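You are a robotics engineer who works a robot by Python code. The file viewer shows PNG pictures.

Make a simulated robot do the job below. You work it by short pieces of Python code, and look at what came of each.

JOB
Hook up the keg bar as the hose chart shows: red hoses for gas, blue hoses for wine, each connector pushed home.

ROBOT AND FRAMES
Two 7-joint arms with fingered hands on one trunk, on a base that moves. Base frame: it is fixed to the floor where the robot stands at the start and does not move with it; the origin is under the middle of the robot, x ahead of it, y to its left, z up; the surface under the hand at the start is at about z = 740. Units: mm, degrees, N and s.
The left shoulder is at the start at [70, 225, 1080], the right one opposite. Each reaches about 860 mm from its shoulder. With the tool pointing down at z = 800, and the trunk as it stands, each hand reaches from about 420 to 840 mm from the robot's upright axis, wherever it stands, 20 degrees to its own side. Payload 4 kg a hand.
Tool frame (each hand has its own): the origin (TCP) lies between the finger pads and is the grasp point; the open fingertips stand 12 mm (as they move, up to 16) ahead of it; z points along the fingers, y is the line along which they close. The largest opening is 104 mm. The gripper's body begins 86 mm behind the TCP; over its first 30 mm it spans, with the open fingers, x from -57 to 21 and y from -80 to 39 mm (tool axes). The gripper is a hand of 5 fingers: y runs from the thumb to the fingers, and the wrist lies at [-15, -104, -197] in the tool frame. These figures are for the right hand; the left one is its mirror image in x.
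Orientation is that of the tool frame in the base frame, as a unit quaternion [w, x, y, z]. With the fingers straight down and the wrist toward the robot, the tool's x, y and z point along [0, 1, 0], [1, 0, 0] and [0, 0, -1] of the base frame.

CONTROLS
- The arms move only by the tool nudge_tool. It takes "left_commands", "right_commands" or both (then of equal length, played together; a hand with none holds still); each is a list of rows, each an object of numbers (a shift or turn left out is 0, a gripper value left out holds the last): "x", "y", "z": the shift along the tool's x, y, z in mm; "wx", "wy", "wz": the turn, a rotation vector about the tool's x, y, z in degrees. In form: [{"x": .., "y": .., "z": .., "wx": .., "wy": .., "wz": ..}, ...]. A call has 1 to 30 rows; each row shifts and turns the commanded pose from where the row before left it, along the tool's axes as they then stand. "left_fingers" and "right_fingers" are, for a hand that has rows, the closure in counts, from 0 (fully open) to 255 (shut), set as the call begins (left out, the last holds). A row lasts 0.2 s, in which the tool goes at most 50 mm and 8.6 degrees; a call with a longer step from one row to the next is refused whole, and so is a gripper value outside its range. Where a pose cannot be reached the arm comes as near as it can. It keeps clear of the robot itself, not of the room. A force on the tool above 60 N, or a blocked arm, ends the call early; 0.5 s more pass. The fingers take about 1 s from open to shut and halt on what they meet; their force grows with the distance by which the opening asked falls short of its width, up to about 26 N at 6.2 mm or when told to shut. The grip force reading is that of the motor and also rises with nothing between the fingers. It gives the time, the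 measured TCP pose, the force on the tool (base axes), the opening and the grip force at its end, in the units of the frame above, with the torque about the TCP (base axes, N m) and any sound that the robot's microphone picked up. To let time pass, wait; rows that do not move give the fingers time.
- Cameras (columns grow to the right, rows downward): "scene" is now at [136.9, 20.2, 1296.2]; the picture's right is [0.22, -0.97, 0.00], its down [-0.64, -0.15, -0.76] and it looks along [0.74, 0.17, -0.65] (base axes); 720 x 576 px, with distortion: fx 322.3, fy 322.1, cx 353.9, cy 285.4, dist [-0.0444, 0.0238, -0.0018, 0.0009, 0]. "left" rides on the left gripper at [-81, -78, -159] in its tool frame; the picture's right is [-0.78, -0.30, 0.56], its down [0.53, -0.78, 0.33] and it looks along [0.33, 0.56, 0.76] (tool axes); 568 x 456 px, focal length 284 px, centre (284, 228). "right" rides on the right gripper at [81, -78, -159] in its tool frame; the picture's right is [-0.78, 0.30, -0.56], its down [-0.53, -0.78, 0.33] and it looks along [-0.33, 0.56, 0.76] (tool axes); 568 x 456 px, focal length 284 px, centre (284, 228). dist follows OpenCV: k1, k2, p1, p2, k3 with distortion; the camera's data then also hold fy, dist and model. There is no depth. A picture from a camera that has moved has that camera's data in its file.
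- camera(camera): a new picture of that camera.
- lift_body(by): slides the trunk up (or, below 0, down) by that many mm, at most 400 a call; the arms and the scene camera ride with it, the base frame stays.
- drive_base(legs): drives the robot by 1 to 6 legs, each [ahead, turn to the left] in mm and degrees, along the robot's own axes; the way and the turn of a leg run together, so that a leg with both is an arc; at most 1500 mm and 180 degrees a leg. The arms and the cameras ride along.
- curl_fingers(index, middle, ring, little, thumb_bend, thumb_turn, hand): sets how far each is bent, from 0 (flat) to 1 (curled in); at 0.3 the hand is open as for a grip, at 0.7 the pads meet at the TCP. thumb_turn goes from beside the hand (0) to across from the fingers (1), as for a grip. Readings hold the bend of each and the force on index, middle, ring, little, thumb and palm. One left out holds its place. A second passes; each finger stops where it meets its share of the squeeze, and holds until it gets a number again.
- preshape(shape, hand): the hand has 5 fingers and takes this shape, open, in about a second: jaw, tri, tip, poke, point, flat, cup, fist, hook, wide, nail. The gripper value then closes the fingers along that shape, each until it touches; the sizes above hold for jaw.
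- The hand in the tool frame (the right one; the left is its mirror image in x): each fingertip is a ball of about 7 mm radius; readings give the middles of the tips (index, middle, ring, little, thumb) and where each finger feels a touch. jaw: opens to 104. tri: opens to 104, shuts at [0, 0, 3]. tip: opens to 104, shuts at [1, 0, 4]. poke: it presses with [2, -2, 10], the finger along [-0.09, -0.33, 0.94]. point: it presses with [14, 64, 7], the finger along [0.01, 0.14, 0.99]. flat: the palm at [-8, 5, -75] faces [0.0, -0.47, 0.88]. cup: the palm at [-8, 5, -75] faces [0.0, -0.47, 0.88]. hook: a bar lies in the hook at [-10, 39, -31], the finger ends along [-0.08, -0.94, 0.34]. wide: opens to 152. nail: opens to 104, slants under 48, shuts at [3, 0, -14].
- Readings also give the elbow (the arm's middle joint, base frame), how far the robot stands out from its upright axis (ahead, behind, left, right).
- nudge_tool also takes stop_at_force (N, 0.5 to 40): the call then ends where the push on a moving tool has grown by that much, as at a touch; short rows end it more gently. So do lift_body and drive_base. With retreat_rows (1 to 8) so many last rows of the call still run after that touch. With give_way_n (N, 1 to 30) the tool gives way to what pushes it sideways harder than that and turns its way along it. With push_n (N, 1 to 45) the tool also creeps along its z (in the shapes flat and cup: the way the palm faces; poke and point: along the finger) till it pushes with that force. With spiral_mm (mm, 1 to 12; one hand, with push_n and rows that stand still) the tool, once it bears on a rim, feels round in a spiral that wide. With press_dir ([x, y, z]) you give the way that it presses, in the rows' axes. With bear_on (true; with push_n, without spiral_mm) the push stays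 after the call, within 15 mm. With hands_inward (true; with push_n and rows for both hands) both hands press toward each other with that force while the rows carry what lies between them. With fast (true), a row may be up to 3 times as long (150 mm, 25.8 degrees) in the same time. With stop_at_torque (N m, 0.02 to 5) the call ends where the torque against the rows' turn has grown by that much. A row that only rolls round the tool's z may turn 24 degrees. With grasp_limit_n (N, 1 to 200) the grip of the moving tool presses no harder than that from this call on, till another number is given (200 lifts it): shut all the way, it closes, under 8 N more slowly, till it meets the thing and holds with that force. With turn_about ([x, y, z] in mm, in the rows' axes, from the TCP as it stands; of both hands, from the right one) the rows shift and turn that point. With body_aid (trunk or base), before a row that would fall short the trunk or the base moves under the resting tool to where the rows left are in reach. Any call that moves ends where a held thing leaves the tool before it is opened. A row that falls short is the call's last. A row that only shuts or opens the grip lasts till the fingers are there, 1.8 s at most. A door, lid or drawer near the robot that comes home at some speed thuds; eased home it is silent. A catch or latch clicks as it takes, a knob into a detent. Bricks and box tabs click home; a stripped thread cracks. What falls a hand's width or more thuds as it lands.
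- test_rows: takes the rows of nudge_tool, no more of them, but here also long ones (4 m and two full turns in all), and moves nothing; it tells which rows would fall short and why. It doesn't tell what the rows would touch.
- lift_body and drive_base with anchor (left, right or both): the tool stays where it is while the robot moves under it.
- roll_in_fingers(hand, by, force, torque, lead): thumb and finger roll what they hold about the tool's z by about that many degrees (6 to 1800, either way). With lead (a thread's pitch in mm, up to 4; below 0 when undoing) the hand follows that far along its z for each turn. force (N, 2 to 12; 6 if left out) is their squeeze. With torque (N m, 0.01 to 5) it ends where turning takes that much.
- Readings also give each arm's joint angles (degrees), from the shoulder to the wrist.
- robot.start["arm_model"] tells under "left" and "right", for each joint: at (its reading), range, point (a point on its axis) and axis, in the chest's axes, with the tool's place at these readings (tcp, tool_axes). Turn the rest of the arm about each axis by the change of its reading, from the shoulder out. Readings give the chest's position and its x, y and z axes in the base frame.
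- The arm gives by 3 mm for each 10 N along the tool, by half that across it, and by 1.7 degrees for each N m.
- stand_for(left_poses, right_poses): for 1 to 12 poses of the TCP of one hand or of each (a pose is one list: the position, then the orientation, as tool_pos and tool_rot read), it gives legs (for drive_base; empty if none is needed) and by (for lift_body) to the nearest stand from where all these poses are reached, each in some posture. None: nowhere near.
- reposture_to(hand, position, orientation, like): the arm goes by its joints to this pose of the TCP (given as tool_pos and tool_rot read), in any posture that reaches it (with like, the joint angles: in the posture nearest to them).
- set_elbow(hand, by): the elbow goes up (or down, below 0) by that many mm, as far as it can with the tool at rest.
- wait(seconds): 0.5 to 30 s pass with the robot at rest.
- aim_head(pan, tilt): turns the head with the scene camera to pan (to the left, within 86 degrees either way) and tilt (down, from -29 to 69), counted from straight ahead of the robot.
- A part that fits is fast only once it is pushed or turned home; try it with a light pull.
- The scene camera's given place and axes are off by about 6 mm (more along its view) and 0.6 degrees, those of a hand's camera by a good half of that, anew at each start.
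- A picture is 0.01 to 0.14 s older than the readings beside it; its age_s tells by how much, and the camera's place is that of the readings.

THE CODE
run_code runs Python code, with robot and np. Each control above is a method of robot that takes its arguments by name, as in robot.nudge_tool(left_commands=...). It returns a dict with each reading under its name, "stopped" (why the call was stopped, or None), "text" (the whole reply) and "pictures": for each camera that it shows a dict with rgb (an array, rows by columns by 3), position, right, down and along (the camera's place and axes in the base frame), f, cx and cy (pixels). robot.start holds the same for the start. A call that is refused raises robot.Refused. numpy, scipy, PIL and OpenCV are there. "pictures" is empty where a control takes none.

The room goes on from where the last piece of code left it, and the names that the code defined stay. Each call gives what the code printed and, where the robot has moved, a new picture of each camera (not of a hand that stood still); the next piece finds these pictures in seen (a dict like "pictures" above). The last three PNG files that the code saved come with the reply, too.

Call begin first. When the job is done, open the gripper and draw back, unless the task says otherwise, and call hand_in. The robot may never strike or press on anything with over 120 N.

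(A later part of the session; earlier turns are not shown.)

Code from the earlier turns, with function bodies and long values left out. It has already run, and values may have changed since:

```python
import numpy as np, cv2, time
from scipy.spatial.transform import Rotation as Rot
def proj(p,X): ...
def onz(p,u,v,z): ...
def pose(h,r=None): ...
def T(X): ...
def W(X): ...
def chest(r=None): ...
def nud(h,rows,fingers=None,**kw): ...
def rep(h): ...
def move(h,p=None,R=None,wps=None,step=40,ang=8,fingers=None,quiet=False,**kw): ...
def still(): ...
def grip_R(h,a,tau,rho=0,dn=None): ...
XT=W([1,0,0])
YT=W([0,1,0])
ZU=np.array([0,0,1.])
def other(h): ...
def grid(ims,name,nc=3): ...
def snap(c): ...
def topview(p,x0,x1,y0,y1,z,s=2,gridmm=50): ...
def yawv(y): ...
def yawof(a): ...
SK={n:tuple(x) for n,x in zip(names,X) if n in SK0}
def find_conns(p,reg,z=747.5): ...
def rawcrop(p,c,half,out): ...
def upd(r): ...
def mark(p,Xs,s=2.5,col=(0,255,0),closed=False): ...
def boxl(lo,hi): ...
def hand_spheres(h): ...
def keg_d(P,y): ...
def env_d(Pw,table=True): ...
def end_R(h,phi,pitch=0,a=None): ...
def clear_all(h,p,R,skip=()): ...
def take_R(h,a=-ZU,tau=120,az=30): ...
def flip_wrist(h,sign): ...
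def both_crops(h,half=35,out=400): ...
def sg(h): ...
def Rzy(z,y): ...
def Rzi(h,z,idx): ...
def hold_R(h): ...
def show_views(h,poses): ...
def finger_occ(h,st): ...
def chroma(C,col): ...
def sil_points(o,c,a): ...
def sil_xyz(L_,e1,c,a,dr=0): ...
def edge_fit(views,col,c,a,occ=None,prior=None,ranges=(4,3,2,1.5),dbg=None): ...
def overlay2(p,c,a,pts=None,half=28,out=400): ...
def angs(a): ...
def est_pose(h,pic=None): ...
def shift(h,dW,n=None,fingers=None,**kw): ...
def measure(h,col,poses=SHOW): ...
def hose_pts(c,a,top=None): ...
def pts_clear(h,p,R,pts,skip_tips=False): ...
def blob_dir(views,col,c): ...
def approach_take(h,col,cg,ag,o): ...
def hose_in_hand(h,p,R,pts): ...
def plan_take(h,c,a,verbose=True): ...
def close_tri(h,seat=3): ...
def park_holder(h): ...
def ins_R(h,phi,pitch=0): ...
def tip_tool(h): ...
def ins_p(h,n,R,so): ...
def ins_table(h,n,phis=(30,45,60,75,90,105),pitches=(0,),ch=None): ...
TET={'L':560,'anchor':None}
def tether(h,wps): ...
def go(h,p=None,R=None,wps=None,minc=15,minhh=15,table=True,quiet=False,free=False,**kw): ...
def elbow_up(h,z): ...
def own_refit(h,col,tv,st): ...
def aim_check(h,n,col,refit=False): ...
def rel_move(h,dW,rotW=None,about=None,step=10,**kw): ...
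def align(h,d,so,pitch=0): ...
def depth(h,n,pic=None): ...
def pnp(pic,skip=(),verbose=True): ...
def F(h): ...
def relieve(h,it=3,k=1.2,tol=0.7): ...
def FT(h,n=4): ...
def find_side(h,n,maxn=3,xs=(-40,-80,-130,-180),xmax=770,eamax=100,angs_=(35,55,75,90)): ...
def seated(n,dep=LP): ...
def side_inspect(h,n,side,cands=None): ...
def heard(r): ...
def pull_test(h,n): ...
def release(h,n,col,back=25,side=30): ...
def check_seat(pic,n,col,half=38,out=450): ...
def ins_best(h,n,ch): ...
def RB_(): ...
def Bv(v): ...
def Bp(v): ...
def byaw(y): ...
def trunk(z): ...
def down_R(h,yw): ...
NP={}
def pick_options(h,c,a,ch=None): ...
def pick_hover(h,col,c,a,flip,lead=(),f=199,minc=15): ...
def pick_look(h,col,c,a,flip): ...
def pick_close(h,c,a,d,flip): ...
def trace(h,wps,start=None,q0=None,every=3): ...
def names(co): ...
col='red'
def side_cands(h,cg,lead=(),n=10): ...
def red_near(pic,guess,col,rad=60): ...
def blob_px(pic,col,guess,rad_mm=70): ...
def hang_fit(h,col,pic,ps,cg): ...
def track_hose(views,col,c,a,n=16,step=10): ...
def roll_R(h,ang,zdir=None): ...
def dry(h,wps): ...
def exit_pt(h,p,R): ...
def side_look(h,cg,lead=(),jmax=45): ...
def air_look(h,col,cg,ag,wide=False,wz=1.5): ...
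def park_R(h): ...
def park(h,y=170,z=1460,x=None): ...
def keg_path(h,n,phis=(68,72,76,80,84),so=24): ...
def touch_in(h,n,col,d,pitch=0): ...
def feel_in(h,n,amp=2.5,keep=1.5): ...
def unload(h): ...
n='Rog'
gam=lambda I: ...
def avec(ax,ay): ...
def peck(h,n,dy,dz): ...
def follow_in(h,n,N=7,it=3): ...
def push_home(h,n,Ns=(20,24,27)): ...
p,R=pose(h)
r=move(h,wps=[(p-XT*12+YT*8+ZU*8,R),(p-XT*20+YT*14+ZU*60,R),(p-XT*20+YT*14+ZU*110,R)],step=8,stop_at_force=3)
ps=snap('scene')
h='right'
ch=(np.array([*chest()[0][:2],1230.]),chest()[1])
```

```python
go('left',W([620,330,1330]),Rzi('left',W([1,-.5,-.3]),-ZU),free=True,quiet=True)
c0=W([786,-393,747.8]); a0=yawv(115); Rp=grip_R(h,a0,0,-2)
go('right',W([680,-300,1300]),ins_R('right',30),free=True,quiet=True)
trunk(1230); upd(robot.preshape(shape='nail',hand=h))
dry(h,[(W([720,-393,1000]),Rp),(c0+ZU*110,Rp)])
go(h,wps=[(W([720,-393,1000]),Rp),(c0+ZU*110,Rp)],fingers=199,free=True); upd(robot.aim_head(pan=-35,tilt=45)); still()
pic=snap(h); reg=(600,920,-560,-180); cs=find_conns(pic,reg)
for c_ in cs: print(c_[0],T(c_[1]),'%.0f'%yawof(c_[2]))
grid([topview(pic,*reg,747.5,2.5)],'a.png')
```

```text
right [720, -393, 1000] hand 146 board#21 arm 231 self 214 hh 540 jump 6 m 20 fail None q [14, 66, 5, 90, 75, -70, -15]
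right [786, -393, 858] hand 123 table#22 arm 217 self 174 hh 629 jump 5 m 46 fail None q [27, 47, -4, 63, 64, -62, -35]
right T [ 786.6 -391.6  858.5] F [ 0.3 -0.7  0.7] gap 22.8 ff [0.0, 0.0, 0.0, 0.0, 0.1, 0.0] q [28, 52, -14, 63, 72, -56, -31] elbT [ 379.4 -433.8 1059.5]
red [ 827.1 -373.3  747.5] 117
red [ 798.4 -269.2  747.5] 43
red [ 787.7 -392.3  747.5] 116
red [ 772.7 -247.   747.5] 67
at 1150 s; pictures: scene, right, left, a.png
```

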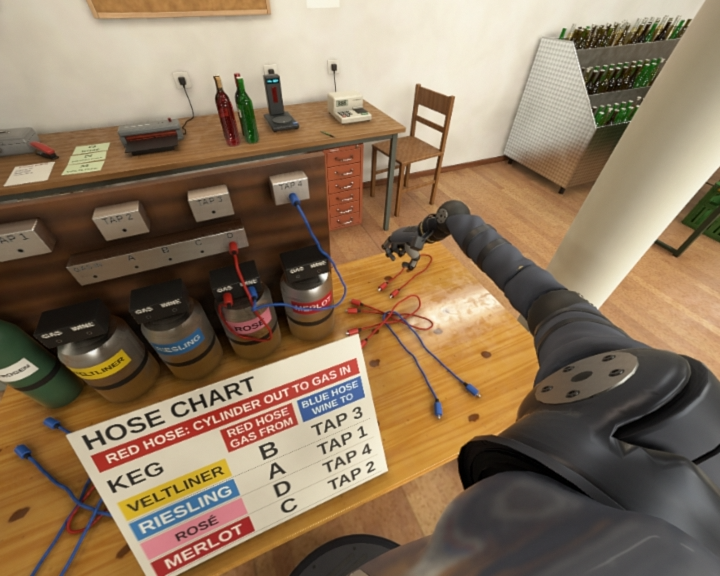

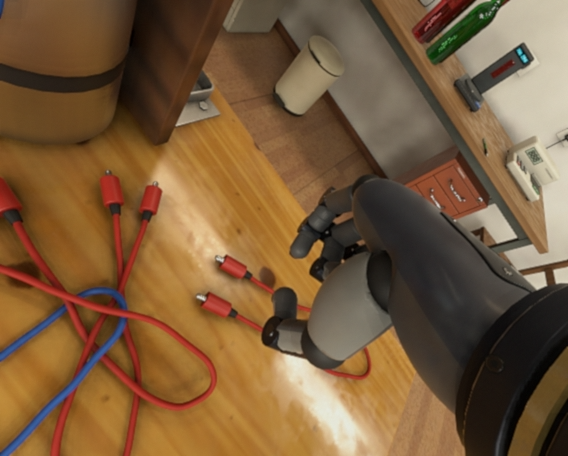

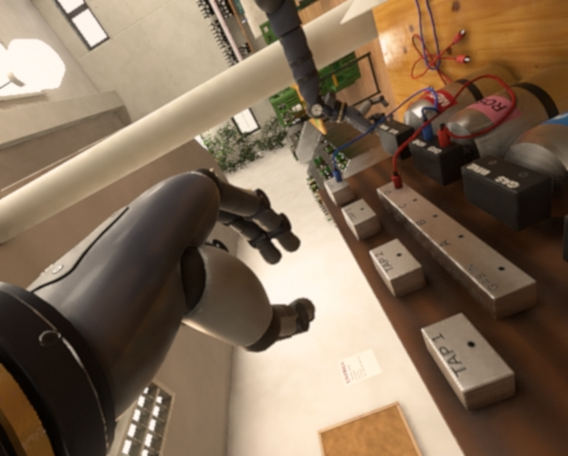

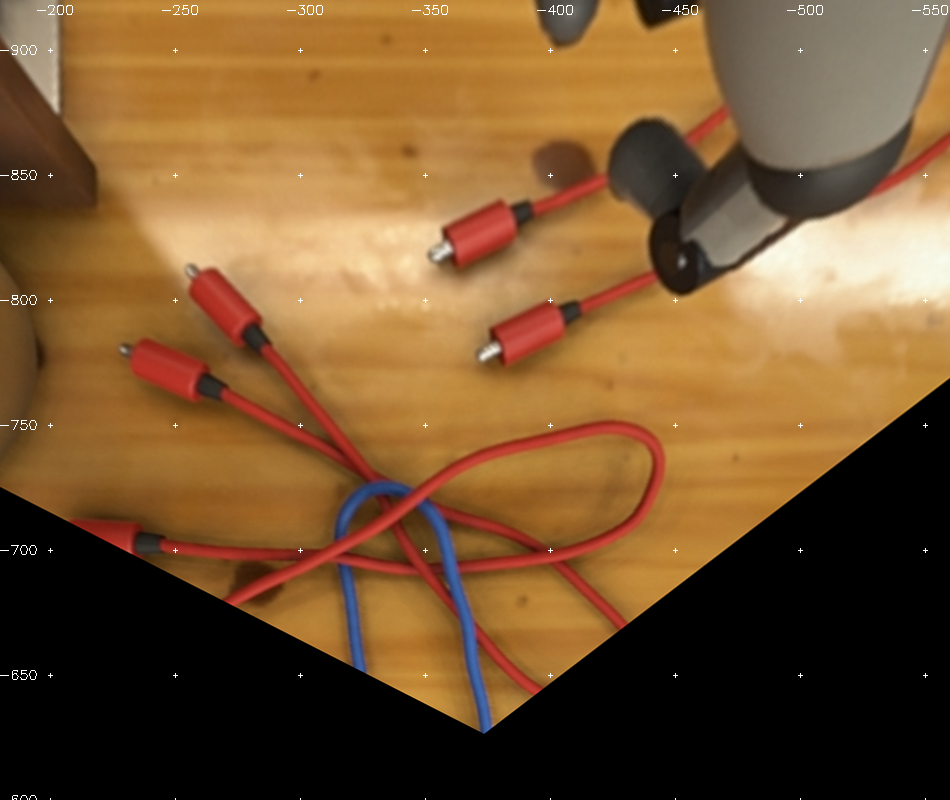

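```python
c_=min(cs,key=lambda t:np.linalg.norm(t[1]-c0)); flip=1
c,a,d,J=pick_hover(h,col,c_[1],c_[2],flip); grid([J],'a.png')
```

```text
conn [ 786.4 -390.7  747.8] yaw 115.1 {'n': [28], 'rms': 0.07, 'sd': [0.1, 0.1, 0.1, 0.5, 0.2]} offset along 2.1 side 2.3 z -18.3 gap 22.8
at 1153 s; pictures: scene, right, a.png
```

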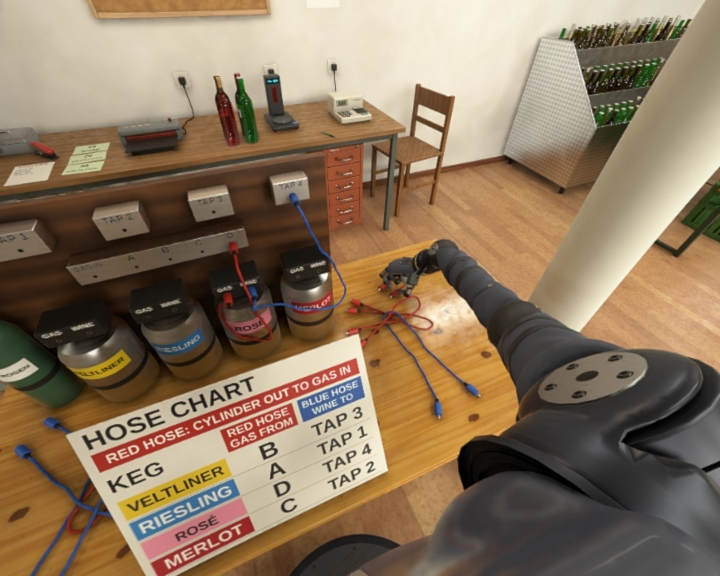

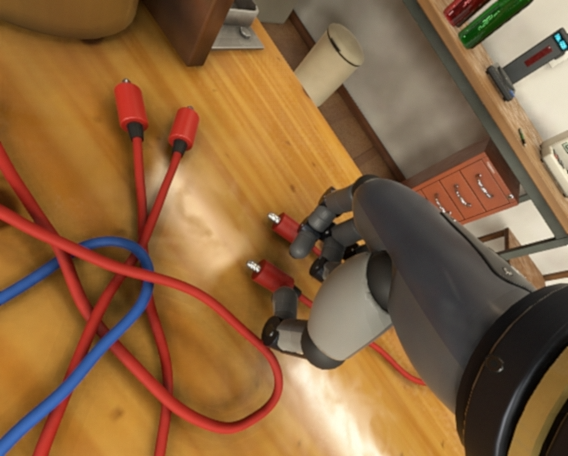

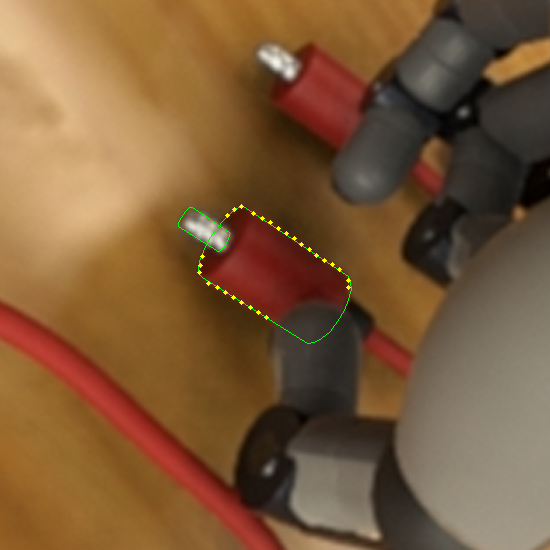

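```python
grid(pick_close(h,c,a,d,flip),'a.png')
```

```text
STOPPED: stopped in row 4 (right hand): the force on the tool changed by as much as was asked; the commanded pose now l
touch ball z 751.1 [0.6 0.4 0.5]
right T [ 785.8 -394.8  736.4] F [-1.7 -0.4  2.3] gap 10.3 ff [5.4, 0.1, 0.0, 0.0, 6.2, 0.0] q [32, 41, -14, 38, 75, -46, -54] elbT [ 406.8 -380.7 1027.4]
[[2.6, 11.5, -14.3], [2.7, -14.0, -14.7]]
right T [ 786.8 -393.8  759. ] F [-0.2 -0.8 -1.1] gap 9.5 ff [8.0, 0.0, 0.0, 0.0, 8.1, 0.0] q [30, 43, -14, 45, 74, -48, -48] elbT [ 397.9 -392.6 1030.6]
[[2.8, 10.8, -12.6], [1.7, -14.1, -16.1]]
at 1163 s; pictures: scene, right, a.png
```

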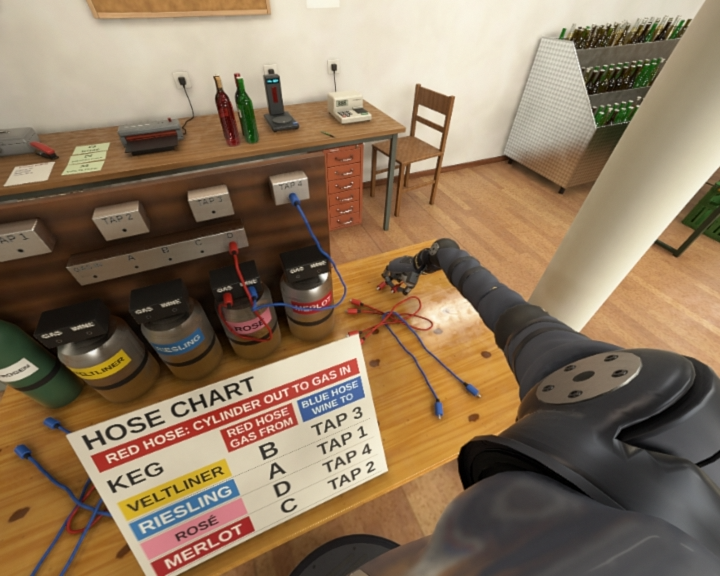

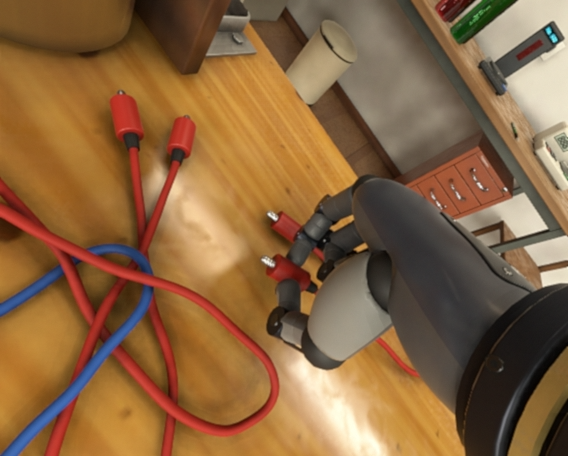

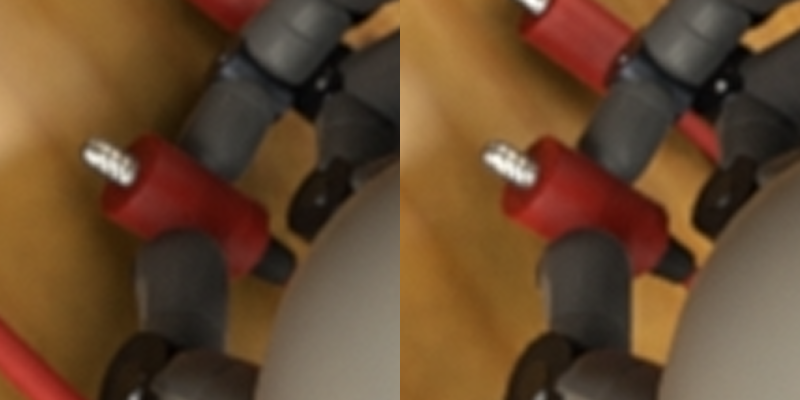

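```python
Rup=grip_R(h,ZU,5,0,dn=yawv(115*sg(h))); p,R=pose(h)
Rmid=Rot.from_rotvec(Rot.from_matrix(Rup@R.T).as_rotvec()*0.5).as_matrix()@R
wps=[(p+ZU*80,R),(W([790,-390,1000]),Rmid),(W([780,-385,1130]),Rup)]; dry(h,wps)
go(h,wps=wps,step=16,ang=5,table=False,stop_at_force=3)
trunk(1420); rep(h); rep('left')
dry(h,[(W([640,-340,1600]),Rup),(W([470,-20,1600]),Rup)])
```

```text
right [787, -394, 839] hand 44 table#22 arm 184 self 169 hh 665 jump 5 m 48 fail None q [27, 50, -13, 61, 71, -55, -34]
right [790, -390, 1000] hand 125 table#22 arm 179 self 184 hh 660 jump 10 m 27 fail 5 q [54, 48, -12, 29, 84, -83, -42]
right [780, -385, 1130] hand 148 pillar#2 arm 1000000000 self 1000000000 hh 1000000000 jump 0 m 1000000000 fail 0 q [54, 48, -12, 29, 84, -83, -42]
Traceback (most recent call last):
  File "code172", line 4, in <module>
    go(h,wps=wps,step=16,ang=5,table=False,stop_at_force=3)
    ~~^^^^^^^^^^^^^^^^^^^^^^^^^^^^^^^^^^^^^^^^^^^^^^^^^^^^^
  File "code80", line 16, in go
    raise RuntimeError('path refused: '+fmt(s)+' tether %.0f/%.0f | '%(td,tl)+t[:300])
RuntimeError: path refused: hand 144 board#21 arm 179 self 169 hh 660 jump 10 m 27 fail 9 q [54, 48, -12, 29, 84, -83, -42] tether 0/1000000000 | right hand would fall short: row 2, 3 (row 2: the arm is stretched; short by 43.0 mm and 13.0 degrees; no clear posture reaches the last pose from here; it does with the base 200.0 mm ahead and 0.0 to the left; it does with the tool turned by [-2.0, 2.0, -30.0] degrees about the base axes; with body
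at 1163 s; pictures: scene
```

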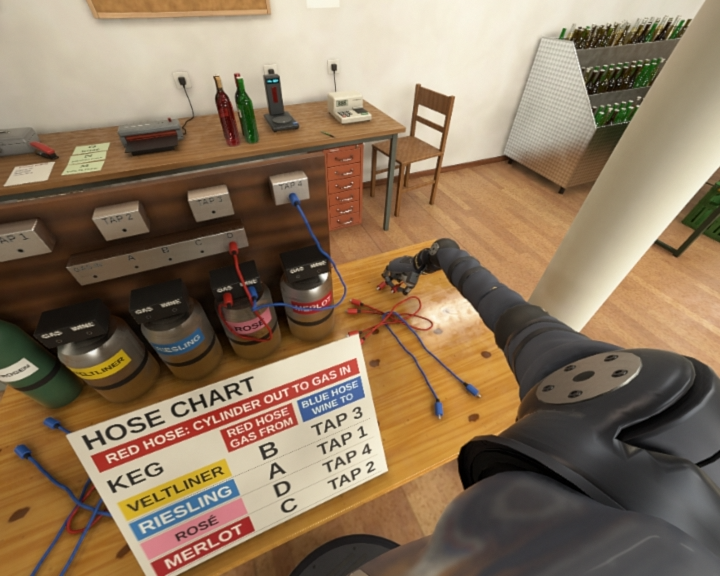

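```python
def Rhalf(Ra,Rb,t=0.5): return Rot.from_rotvec(Rot.from_matrix(Rb@Ra.T).as_rotvec()*t).as_matrix()@Ra
Rl=grip_R(h,ZU,-10,0,dn=yawv(65))
wps=[(p+ZU*80,R),(W([790,-390,1000]),Rhalf(R,Rl)),(W([780,-385,1130]),Rl)]; dry(h,wps)
go(h,wps=wps,step=16,ang=5,table=False,stop_at_force=3)
trunk(1420); rep(h); rep('left')
for yw in(80,100,115):
    Rup=grip_R(h,ZU,5,0,dn=yawv(yw)); dry(h,[(W([620,-340,1600]),Rup),(W([470,-20,1600]),Rup)])
```

```text
right [787, -394, 839] hand 44 table#22 arm 184 self 169 hh 665 jump 5 m 48 fail None q [27, 50, -13, 61, 71, -55, -34]
right [790, -390, 1000] hand 124 table#22 arm 169 self 183 hh 667 jump 5 m 47 fail None q [24, 51, 13, 65, 86, -67, -8]
right [780, -385, 1130] hand 161 pillar#2 arm 158 self 182 hh 698 jump 7 m 49 fail None q [11, 48, 28, 84, 94, -53, 36]
right T [ 780.  -384.5 1129.6] F [0.6 0.1 0.3] gap 7.9 ff [8.8, 0.0, 0.0, 0.0, 8.9, 0.0] q [8, 53, 24, 83, 100, -48, 35] elbT [ 318.9 -456.5 1046.3]
right T [ 779.7 -385.5 1314.6] F [-1.3  0.2 -0.6] gap 7.9 ff [8.7, 0.0, 0.1, 0.0, 9.0, 0.1] q [9, 53, 24, 83, 99, -48, 35] elbT [ 317.9 -458.2 1228.7]
left T [ 621.2  330.7 1416.9] F [-0.2  0.4 -0.2] gap 33.0 ff [0.0, 0.1, 0.0, 0.1, 0.0, 0.0] q [66, 62, -45, 92, 140, -63, -136] elbT [ 218.7  546.6 1361.8]
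right [620, -340, 1600] hand 174 pillar#2 arm 172 self 195 hh 660 jump 3 m 42 fail None q [11, 67, 48, 102, 113, -64, 71]
right [470, -20, 1600] hand 221 pillar#2 arm 219 self 187 hh 463 jump 8 m 1 fail 10 q [13, 75, 39, 143, 81, -48, 126]
right [620, -340, 1600] hand 146 pillar#2 arm 144 self 193 hh 664 jump 4 m 30 fail None q [30, 70, 25, 84, 134, -76, 54]
right [470, -20, 1600] hand 170 pillar#2 arm 168 self 151 hh 370 jump 18 m 0 fail None q [22, 120, 9, 144, 116, 9, 109]
right [620, -340, 1600] hand 128 pillar#2 arm 126 self 194 hh 660 jump 6 m 23 fail None q [54, 66, 5, 69, 138, -92, 49]
right [470, -20, 1600] hand 155 pillar#2 arm 152 self 202 hh 361 jump 7 m 10 fail None q [56, 59, -10, 134, 104, -43, 101]
at 1182 s; pictures: scene, right, left
```

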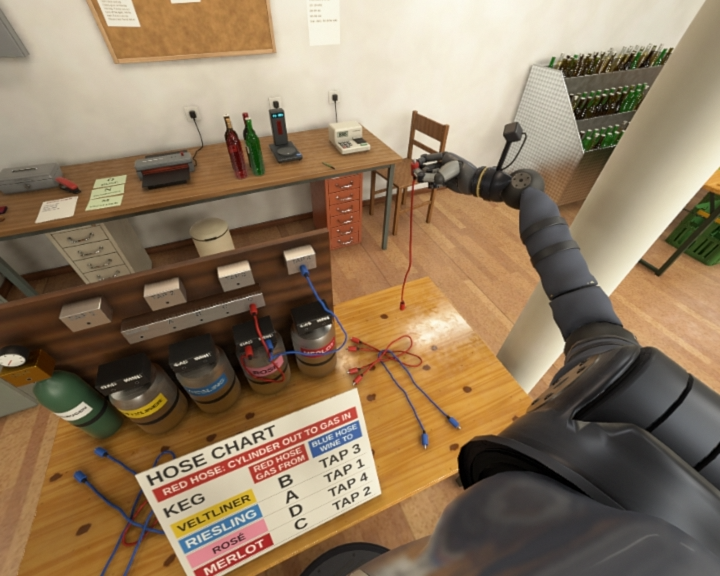

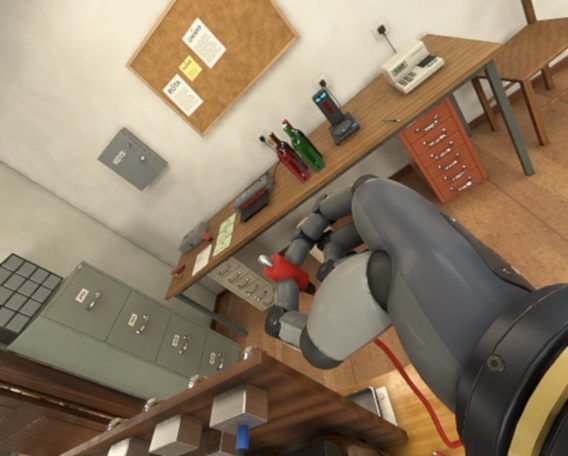

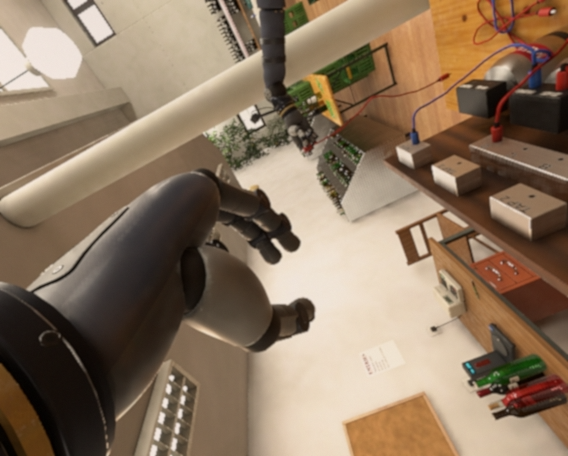

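```python
Rup=grip_R(h,ZU,5,0,dn=yawv(115))
go(h,wps=[(W([640,-340,1610]),Rhalf(pose(h)[1],Rup,0.6)),(W([480,-20,1610]),Rup)],step=20,ang=6)
upd(robot.aim_head(pan=-8,tilt=55)); nud('left',[{}]*2,fingers=165); upd(robot.wait(seconds=5))
def hang_guess(A,col,L):
    ps=snap('scene'); g=pose(A)[0]-ZU*L; b=blob_px(ps,col,g,75); print('guess px',proj(ps,g),[(np.round(x_[0]).tolist(),int(x_[1])) for x_ in b]); return g,b,ps
g,b,ps=hang_guess('right',col,457); grid([rawcrop(ps,g,120,600)],'a.png')
```

```text
right T [ 481.8  -19.1 1612.2] F [-0.4  0.2 -0.9] gap 7.9 ff [8.1, 0.0, 0.0, 0.1, 8.0, 0.0] q [67, 68, -25, 131, 112, -34, 96] elbT [ 405.3 -470.6 1385.1]
guess px [386.  316.9] [([385.0, 309.0], 267), ([352.0, 289.0], 116)]
at 1201 s; pictures: scene, right, left, a.png
```

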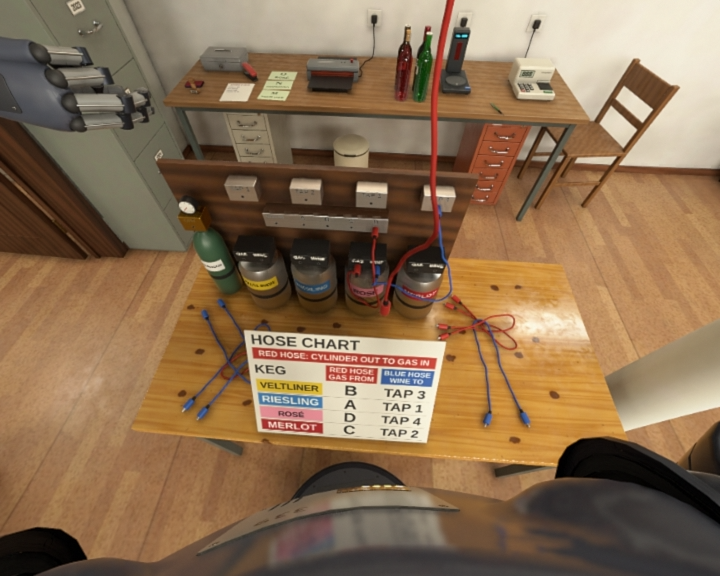

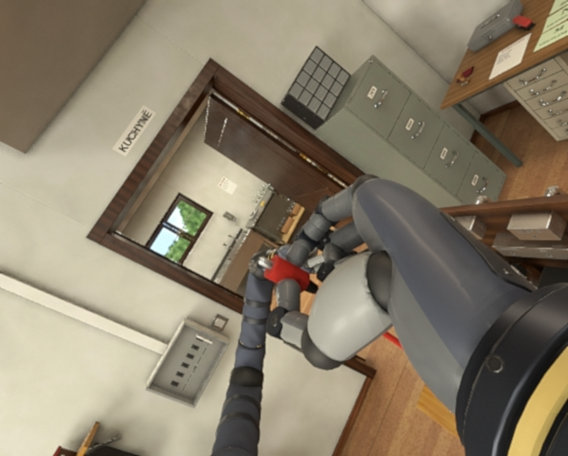

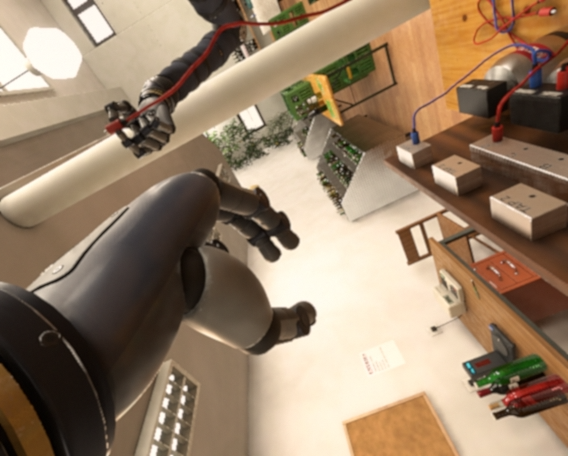

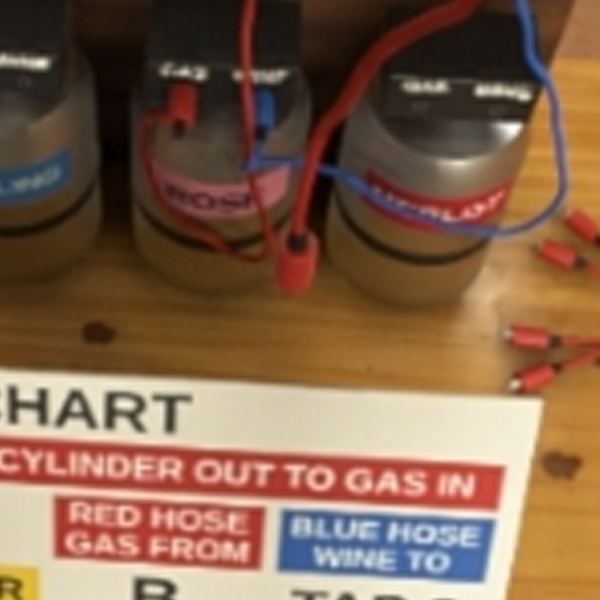

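```python
def look_plan(h,col,cg):
    pic=side_look(h,cg); ps=snap('scene'); rep(h)
    cg,ag,ims=hang_fit(h,col,pic,ps,cg); tr=track_hose([pic,ps],col,cg,ag); print(np.round(T(tr-cg)).astype(int).tolist()[::2])
    grid(ims+[mark(pic,[tr],0.9)],'a.png'); return cg,ag,tr,plan_take(h,cg,ag)
h='left'; cg=onz(ps,*b[0][0],g[2]); cg,ag,tr,oo=look_plan(h,col,cg)
```

```text
left T [ 540.1   53.6 1204. ] F [ 0.1  0.5 -0.3] gap 36.4 ff [0.1, 0.0, 0.1, 0.0, 0.0, 0.1] q [39, 39, -57, 104, 139, -44, -138] elbT [ 251.1  463.  1220.7]
hand px [360.4 191.5] scene [([384.0, 309.0], 276)] guess px [384.5 307.8]
tri [ 494.7  -16.8 1160.2] [1.2 1.2]
[ 496.6  -18.8 1160.5] [-0.1  0.1 -1. ] {'n': [30, 26], 'rms': 0.18, 'sd': [0.1, 0.1, 0.2, 1.0, 0.7]}
[[2, -3, 22], [-3, 2, 41], [-5, 3, 61], [-6, 2, 80], [-9, -1, 100], [-15, -4, 119], [-18, -9, 138], [-25, -11, 157], [-33, -14, 175]]
take lean 25 idx [-1.0, -0.1, 0.1] hose clear 5 vis 27 [92, 7, -106, 81, 135, -61, -29]
take lean 25 idx [-1.0, 0.2, 0.1] hose clear 6 vis 26 [80, 1, -91, 70, 124, -81, -37]
take lean 25 idx [-0.9, -0.3, 0.0] hose clear 2 vis 23 [99, 10, -114, 91, 136, -44, -16]
at 1204 s; pictures: scene, left, a.png
```

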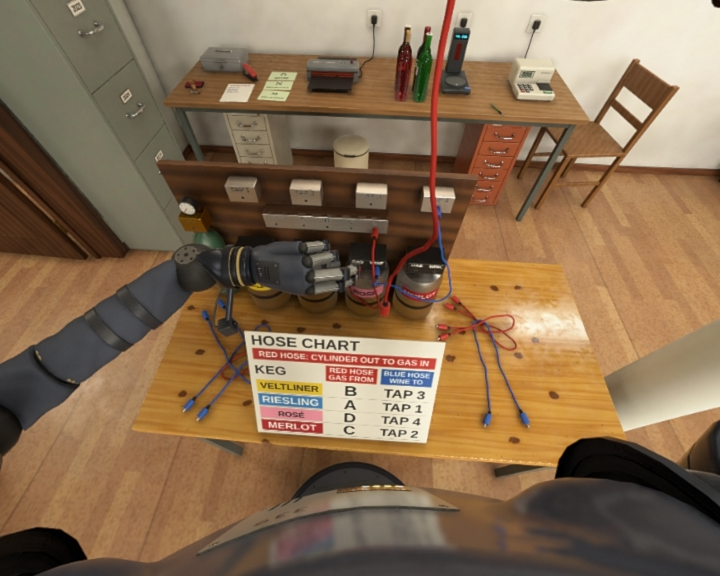

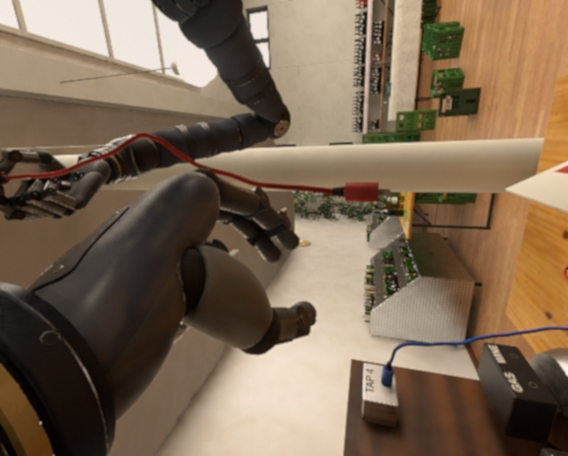

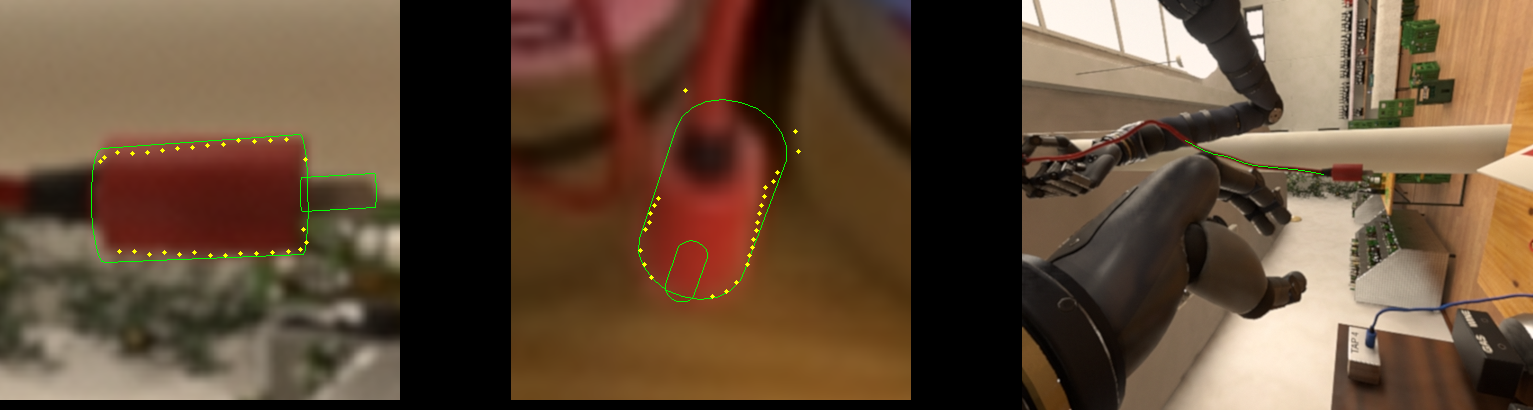

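```python
HT={'tr':None}
def set_track(tr,cg):
    D=tr-cg
    if len(D)<6: HT['tr']=None; return
    z=D[:,2]; A=np.stack([z,z**2],1); k=np.linalg.lstsq(A,D[:,:2],rcond=None)[0]; zz=np.arange(22,320,5.); zc=np.minimum(zz,z.max())
    HT['tr']=np.c_[np.stack([zc,zc**2],1)@k,zz]
_hose_pts=hose_pts if 'HT' not in hose_pts.__code__.co_names else _hose_pts
def hose_pts(c,a,top=None):
    if HT['tr'] is None: return _hose_pts(c,a)
    return np.vstack([[c+a*20,c,c-a*13],c+HT['tr']])
ag=-ZU.copy(); set_track(tr,cg); oo=plan_take(h,cg,ag)
def take_in(h,col,cg,ag,o):
    c2,a2,d,ims=approach_take(h,col,cg,ag,o); print(T(d))
    if np.linalg.norm(d)<21:
        d=d.copy(); d[2]+=(cg[2]-c2[2])*0.5
        shift(h,d,n=4); upd(robot.wait(seconds=0.6)); c2,a2,d,ims2=air_look(h,col,c2,a2); print(T(d),'z side view %.1f'%cg[2]); ims+=ims2
    grid(ims,'a.png',4); return c2,a2,d
c2,a2,d=take_in(h,col,cg,ag,oo[0])
```

```text
take lean 25 idx [-1.0, -0.1, 0.0] hose clear 8 vis 27 [93, 11, -108, 86, 138, -52, -36]
take lean 20 idx [-0.9, 0.4, 0.0] hose clear 0 vis 22 [81, 2, -91, 73, 123, -81, -54]
take lean 20 idx [-1.0, 0.2, 0.0] hose clear 0 vis 24 [92, 7, -106, 82, 137, -61, -48]
approach clear 18
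conn [ 495.7  -18.2 1160. ] in tool [-13.4  -3.5   9.9] ax 25.3 ay 0.3 {'n': [32, 34], 'rms': 0.1, 'sd': [0.0, 0.1, 0.3, 0.6, 0.3]} gap 36.4
[-15.1   2.2   4.9]
conn [ 495.4  -18.3 1160.1] in tool [2.1 0.2 7.3] ax 25.5 ay 0.2 {'n': [31, 33], 'rms': 0.1, 'sd': [0.1, 0.1, 0.3, 0.6, 0.4]} gap 36.4
[ 0.3 -0.2  0.6] z side view 1160.5
at 1211 s; pictures: scene, left, a.png
```

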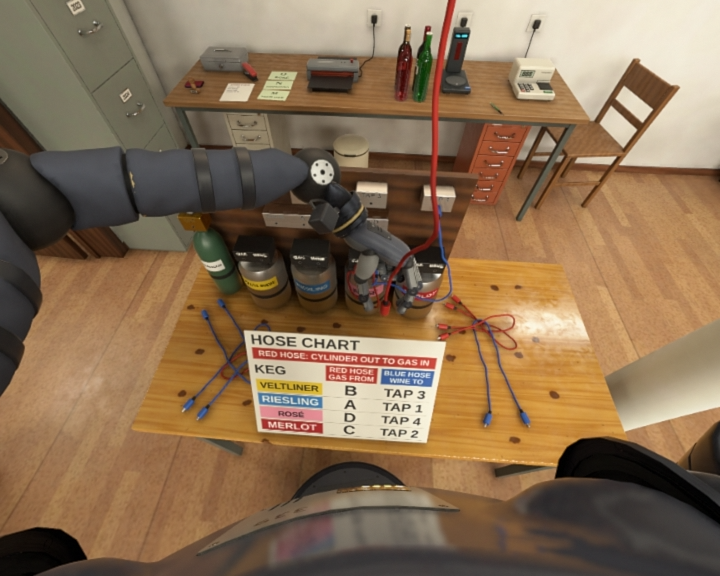

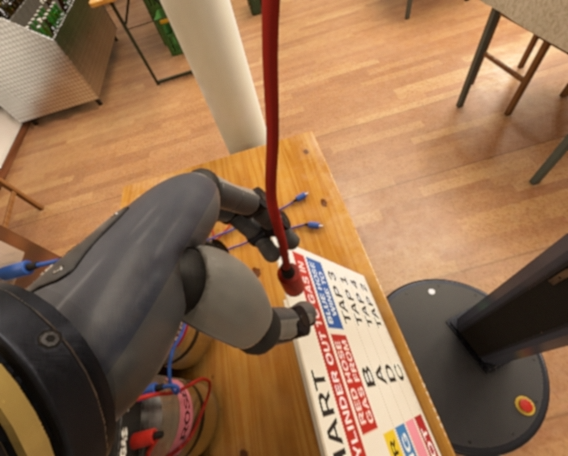

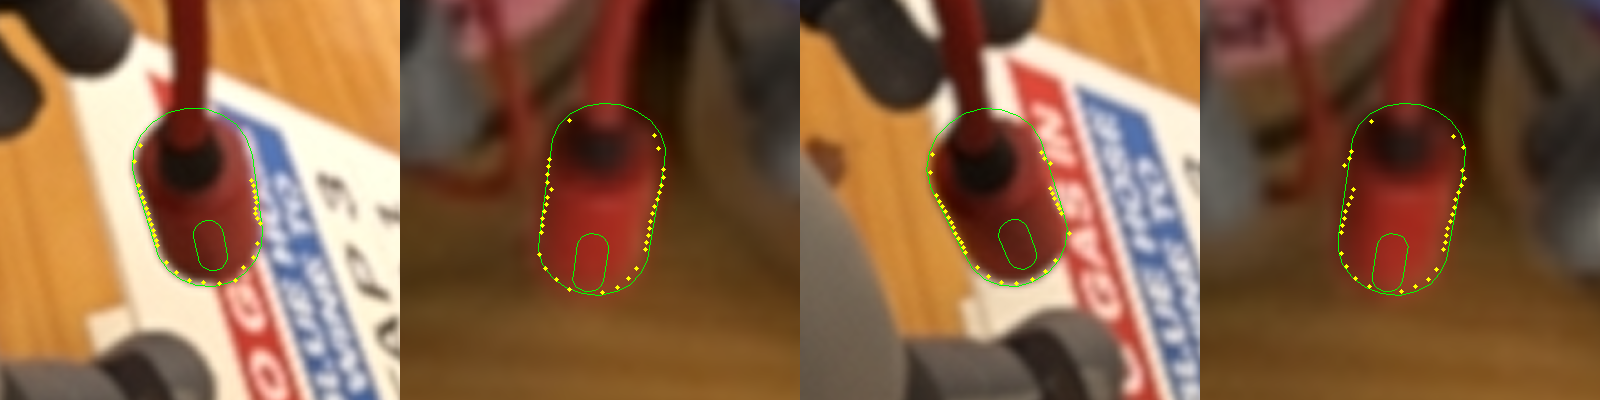

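```python
close_tri(h); TET['L']=430; TET['anchor']=None
grid(both_crops(h),'a.png'); rep('left'); rep('right')
dry('right',[(W([490,-190,1430]),Rup),(W([490,-170,1330]),Rup)])
for R_ in (grip_R('right',-YT*0+W([0,1,0]),10,40),Rzi('right',W([-.2,.3,-1]),W([0,1,.3]))):
    dry('right',[(W([490,-190,1430]),Rup),(W([490,-170,1330]),R_),(W([490,-20,1190]),R_)])
```

```text
closed gap 9.2 [3.0, 4.8, 0.0, 0.1, 7.2, 0.0] [[-8.6, 9.8, 3.7], [9.1, 10.3, 3.3], [-0.1, -13.0, 2.8]]
left T [ 497.3  -16.6 1167.3] F [-0.4 -0.3  0.6] gap 9.2 ff [3.0, 4.8, 0.0, 0.1, 7.2, 0.0] q [90, 12, -103, 88, 132, -54, -32] elbT [ 430.8  352.9 1412.5]
right T [ 481.5  -20.  1612.6] F [ 0.  -0.3 -0.8] gap 8.3 ff [8.3, 0.0, 0.0, 0.1, 8.5, 0.1] q [67, 68, -25, 131, 113, -34, 95] elbT [ 404.9 -475.2 1384.1]
right [490, -190, 1430] hand 298 pillar#2 arm 244 self 167 hh 204 jump 17 m 11 fail None q [-6, 42, 42, 125, 131, -72, 51]
right [490, -170, 1330] hand 264 plugs#7 arm 300 self 144 hh 135 jump 4 m 19 fail None q [-16, 34, 35, 123, 128, -72, 33]
right [490, -190, 1430] hand 298 pillar#2 arm 244 self 167 hh 204 jump 17 m 11 fail None q [-6, 42, 42, 125, 131, -72, 51]
right [490, -170, 1330] hand 286 plugs#21 arm 255 self 176 hh 127 jump 11 m 20 fail None q [-26, 115, 41, 123, 122, -83, 64]
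right [490, -20, 1190] hand 173 chart#19 arm 270 self 168 hh -19 jump 5 m 5 fail None q [-59, 142, 51, 122, 106, -55, 89]
right [490, -190, 1430] hand 298 pillar#2 arm 244 self 167 hh 204 jump 17 m 11 fail None q [-6, 42, 42, 125, 131, -72, 51]
right [490, -170, 1330] hand 299 pillar#2 arm 259 self 170 hh 137 jump 15 m 1 fail None q [-1, 95, 30, 143, 97, -79, 73]
right [490, -20, 1190] hand 301 plugs#29 arm 1000000000 self 1000000000 hh 1000000000 jump 0 m 1000000000 fail 0 q [-1, 95, 30, 143, 97, -79, 73]
at 1219 s; pictures: scene, left, a.png
```

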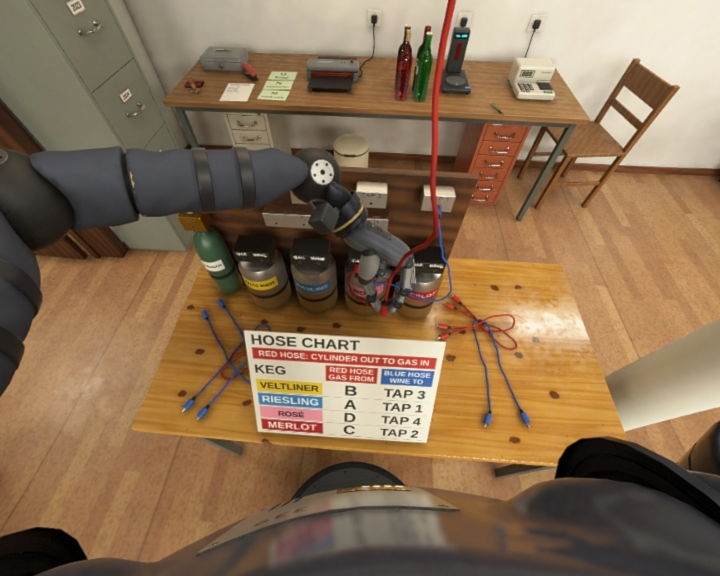

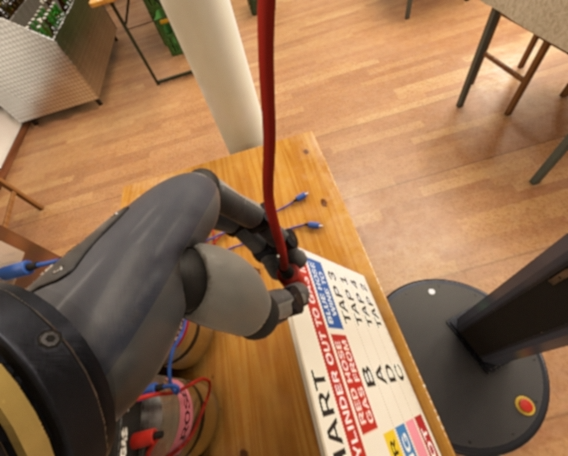

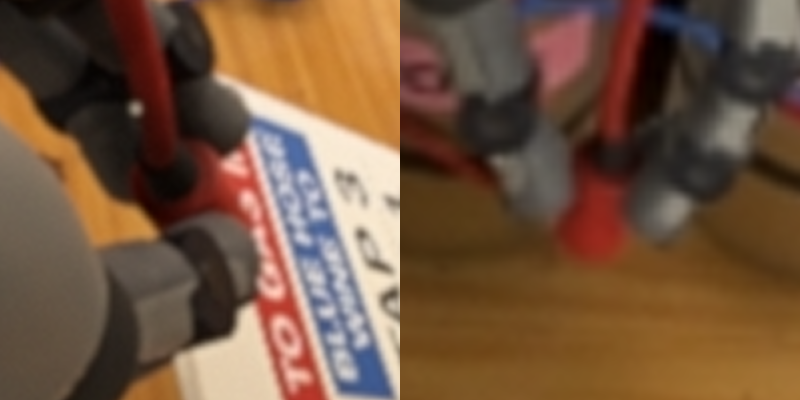

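```python
zd=W([-.1,1,0])
for sgn in(1,-1):
    dry('right',[(W([490,-190,1430]),Rup),(W([490,-170,1330]),roll_R('right',100*sgn,zd)),(W([490,-130,1330]),roll_R('right',80*sgn,zd)),(W([490,-60,1240]),roll_R('right',40*sgn,zd)),(W([490,-10,1190]),roll_R('right',20*sgn,zd))]); print()
```

```text
right [490, -190, 1430] hand 298 pillar#2 arm 244 self 167 hh 204 jump 17 m 11 fail None q [-6, 42, 42, 125, 131, -72, 51]
right [490, -170, 1330] hand 256 chart#2 arm 189 self 34 hh 139 jump 7 m 19 fail None q [5, 3, 42, 114, 134, -92, -38]
right [490, -130, 1330] hand 233 chart#2 arm 157 self 22 hh 98 jump 5 m 16 fail None q [10, 0, 36, 111, 135, -99, -55]
right [490, -60, 1240] hand 103 chart#0 arm 123 self 26 hh 7 jump 8 m 3 fail None q [10, 10, 13, 98, 133, -112, -112]
right [490, -10, 1190] hand 59 chart#0 arm 110 self 64 hh -10 jump 9 m 4 fail None q [12, 20, -7, 94, 128, -107, -146]

right [490, -190, 1430] hand 298 pillar#2 arm 244 self 167 hh 204 jump 17 m 11 fail None q [-6, 42, 42, 125, 131, -72, 51]
right [490, -170, 1330] hand 278 chart#21 arm 298 self 172 hh 136 jump 5 m 13 fail None q [-41, 69, 55, 130, 127, -74, 116]
right [490, -130, 1330] hand 272 chart#21 arm 268 self 226 hh 103 jump 6 m 15 fail None q [-32, 82, 40, 127, 136, -72, 131]
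right [490, -60, 1240] hand 153 plugs#0 arm 236 self 206 hh 13 jump 87 m 3 fail None q [27, 63, -32, 115, 133, -81, 159]
right [490, -10, 1190] hand 108 plugs#0 arm 151 self 184 hh -12 jump 4 m 5 fail None q [32, 52, -46, 104, 136, -81, 167]
at 1219 s; pictures: none, as the robot has not moved
```

```python
for zd in(W([.3,1,0]),W([.5,1,0])):
    dry('right',[(W([500,-190,1430]),roll_R('right',150,W([0,1,0]))),(W([510,-170,1330]),roll_R('right',100,zd)),(W([510,-130,1330]),roll_R('right',80,zd)),(W([500,-60,1240]),roll_R('right',50,zd)),(W([490,0,1190]),roll_R('right',35,zd))]); print()
```

```text
right [500, -190, 1430] hand 339 pillar#2 arm 245 self 113 hh 209 jump 17 m 4 fail None q [-7, 24, 49, 136, 116, -60, 28]
right [510, -170, 1330] hand 257 chart#2 arm 216 self 18 hh 132 jump 9 m 8 fail None q [-3, -1, 45, 123, 127, -78, -49]
right [510, -130, 1330] hand 236 chart#2 arm 187 self 11 hh 96 jump 5 m 21 fail None q [2, -2, 39, 121, 127, -86, -67]
right [500, -60, 1240] hand 118 chart#0 arm 136 self -6 hh 10 jump 9 m 14 fail None q [-1, -3, 26, 111, 122, -101, -108]
right [490, 0, 1190] hand 53 chart#0 arm 97 self 11 hh -13 jump 6 m 14 fail None q [-3, -1, 14, 107, 114, -100, -131]

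right [500, -190, 1430] hand 339 pillar#2 arm 245 self 113 hh 209 jump 17 m 4 fail None q [-7, 24, 49, 136, 116, -60, 28]
right [510, -170, 1330] hand 257 chart#2 arm 228 self -11 hh 130 jump 8 m 7 fail None q [-6, -7, 47, 129, 123, -73, -52]
right [510, -130, 1330] hand 238 chart#2 arm 201 self -16 hh 96 jump 5 m 16 fail None q [-1, -7, 42, 127, 122, -82, -70]
right [500, -60, 1240] hand 129 chart#0 arm 148 self -24 hh 12 jump 9 m 15 fail None q [-5, -7, 29, 117, 118, -96, -111]
right [490, 0, 1190] hand 74 chart#0 arm 103 self -24 hh -8 jump 6 m 15 fail None q [-8, -6, 18, 113, 109, -97, -134]
at 1219 s; pictures: none, as the robot has not moved
```

```python
def swap_first(A,L,zd=None):
    """A: nail holder (up); B: tri holder (down). first half of the swap"""
    B=other(A); s=sg(A); k=L/430; zd=W([.2,s,0]) if zd is None else zd
    up=NP[A]>0
    go(A,W([500,-190*s,1430+(k-1)*200]),roll_R(A,160,W([-.1,s,0])) if up else roll_R(A,0),step=25,ang=7,quiet=True)
    go(B,wps=[(W([490,40*s,1290]),Rzi(B,W([0,-s,-1]),W([-1,0,-.3]))),(W([490,60*s,1420]),hold_R(B))],step=25,ang=7,quiet=True)
    elbow_up(A,1300)
    go(A,W([510,-140*s,1340]),roll_R(A,90,zd),step=25,ang=7); elbow_up(A,1260)
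    go(B,W([490,40*s,1570+(L-430)*0.9]),hold_R(B),step=25,ang=7)
swap_first('right',430)
upd(robot.aim_head(pan=-10,tilt=45))
```

```text
right T [ 501.1 -190.4 1429.7] F [ 1.  -0.2 -0.3] gap 8.4 ff [9.2, 0.0, 0.0, 0.1, 9.2, 0.1] q [-50, 55, 58, 134, 162, -34, -3] elbT [ 149.7 -507.3 1296.2]
right T [ 510.1 -138.5 1339.8] F [-0.6 -1.3  0.4] gap 8.4 ff [9.2, 0.1, 0.1, 0.1, 9.4, 0.0] q [-7, 12, 30, 121, 139, -71, -68] elbT [ 208.6 -287.3 1098.5]
right T [ 509.1 -139.5 1341.2] F [-0.6 -0.6  0.2] gap 8.4 ff [9.4, 0.0, 0.1, 0.1, 9.4, 0.0] q [-18, 35, 19, 121, 163, -58, -92] elbT [ 192.8 -407.1 1161.9]
left T [ 490.1   39.1 1569.6] F [-0.3 -0.2  0.5] gap 6.5 ff [3.4, 5.8, 0.1, 0.0, 7.5, 0.0] q [76, 27, -39, 104, 144, -62, -126] elbT [ 377.9  434.2 1362.8]
at 1236 s; pictures: scene, right, left
```

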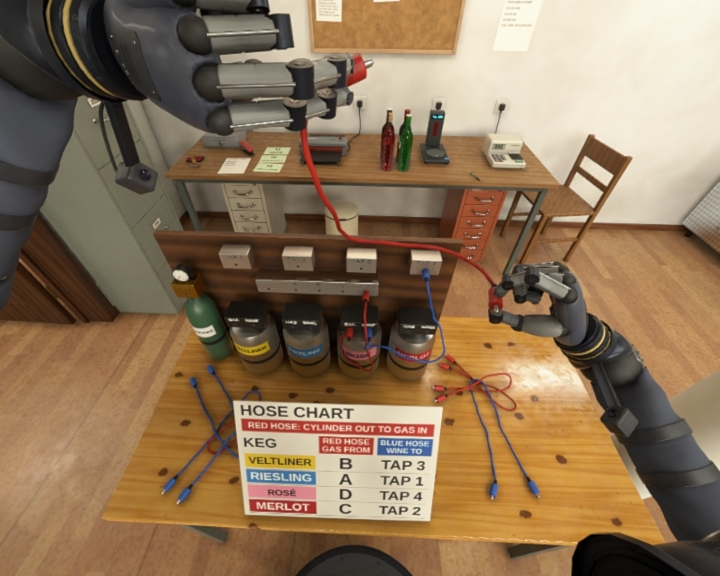

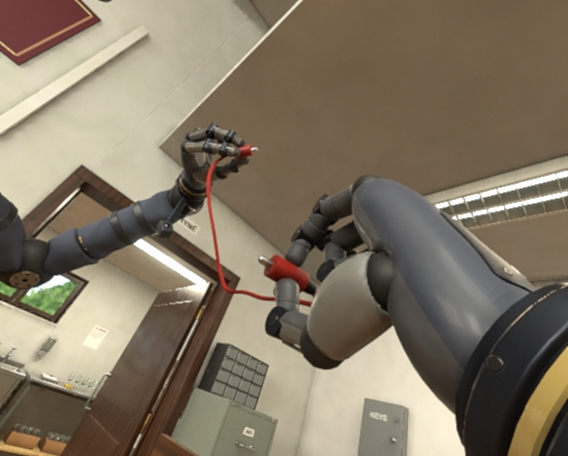

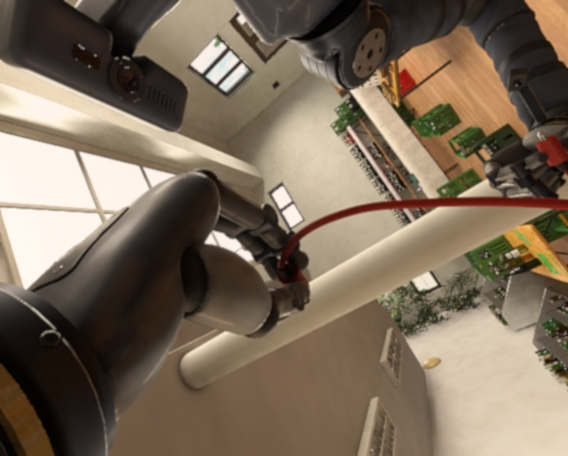

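```python
def swap_second(A,L,zd=None):
    B=other(A); s=sg(A); zd=W([.2,s,0]) if zd is None else zd; up=NP[A]>0
    TET['L']=L+45
    go(A,wps=[(W([500,-60*s,1250]),roll_R(A,55 if up else 140,zd)),(W([490,0*s,1200]),roll_R(A,45 if up else 160,zd))],step=15,ang=7,stop_at_force=3)
    move(B,W([490,20*s,1610+(L-430)]),step=8,stop_at_force=1.5)
    i1=snap('scene')['rgb']
    nud(A,[{}]*6,fingers=150); TET['L']=0
    p,R=pose(A); go(A,p-R[:,2]*90,R,step=15,free=True)
    grid([i1,snap('scene')['rgb']],'s.png')
swap_second('right',430)
```

```text
right T [ 488.9    0.4 1200.6] F [ 1.  -0.2  0.1] gap 8.0 ff [8.8, 0.0, 0.1, 0.1, 8.6, 0.1] q [-3, 12, 3, 104, 128, -89, -130] elbT [ 232.1 -275.  1097.3]
left T [ 488.3   20.3 1609.2] F [ 0.7 -0.4 -0.5] gap 6.5 ff [3.5, 6.0, 0.0, 0.1, 7.4, 0.0] q [83, 24, -40, 100, 144, -60, -123] elbT [ 390.9  418.6 1396.8]
right T [ 472.1  -88.7 1200. ] F [-0.2 -1.2 -0.1] gap 43.2 ff [0.0, 0.1, 0.0, 0.1, 0.1, 0.1] q [-10, 20, 12, 104, 138, -96, -129] elbT [ 208.2 -327.2 1112.7]
at 1252 s; pictures: scene, right, left, s.png
```

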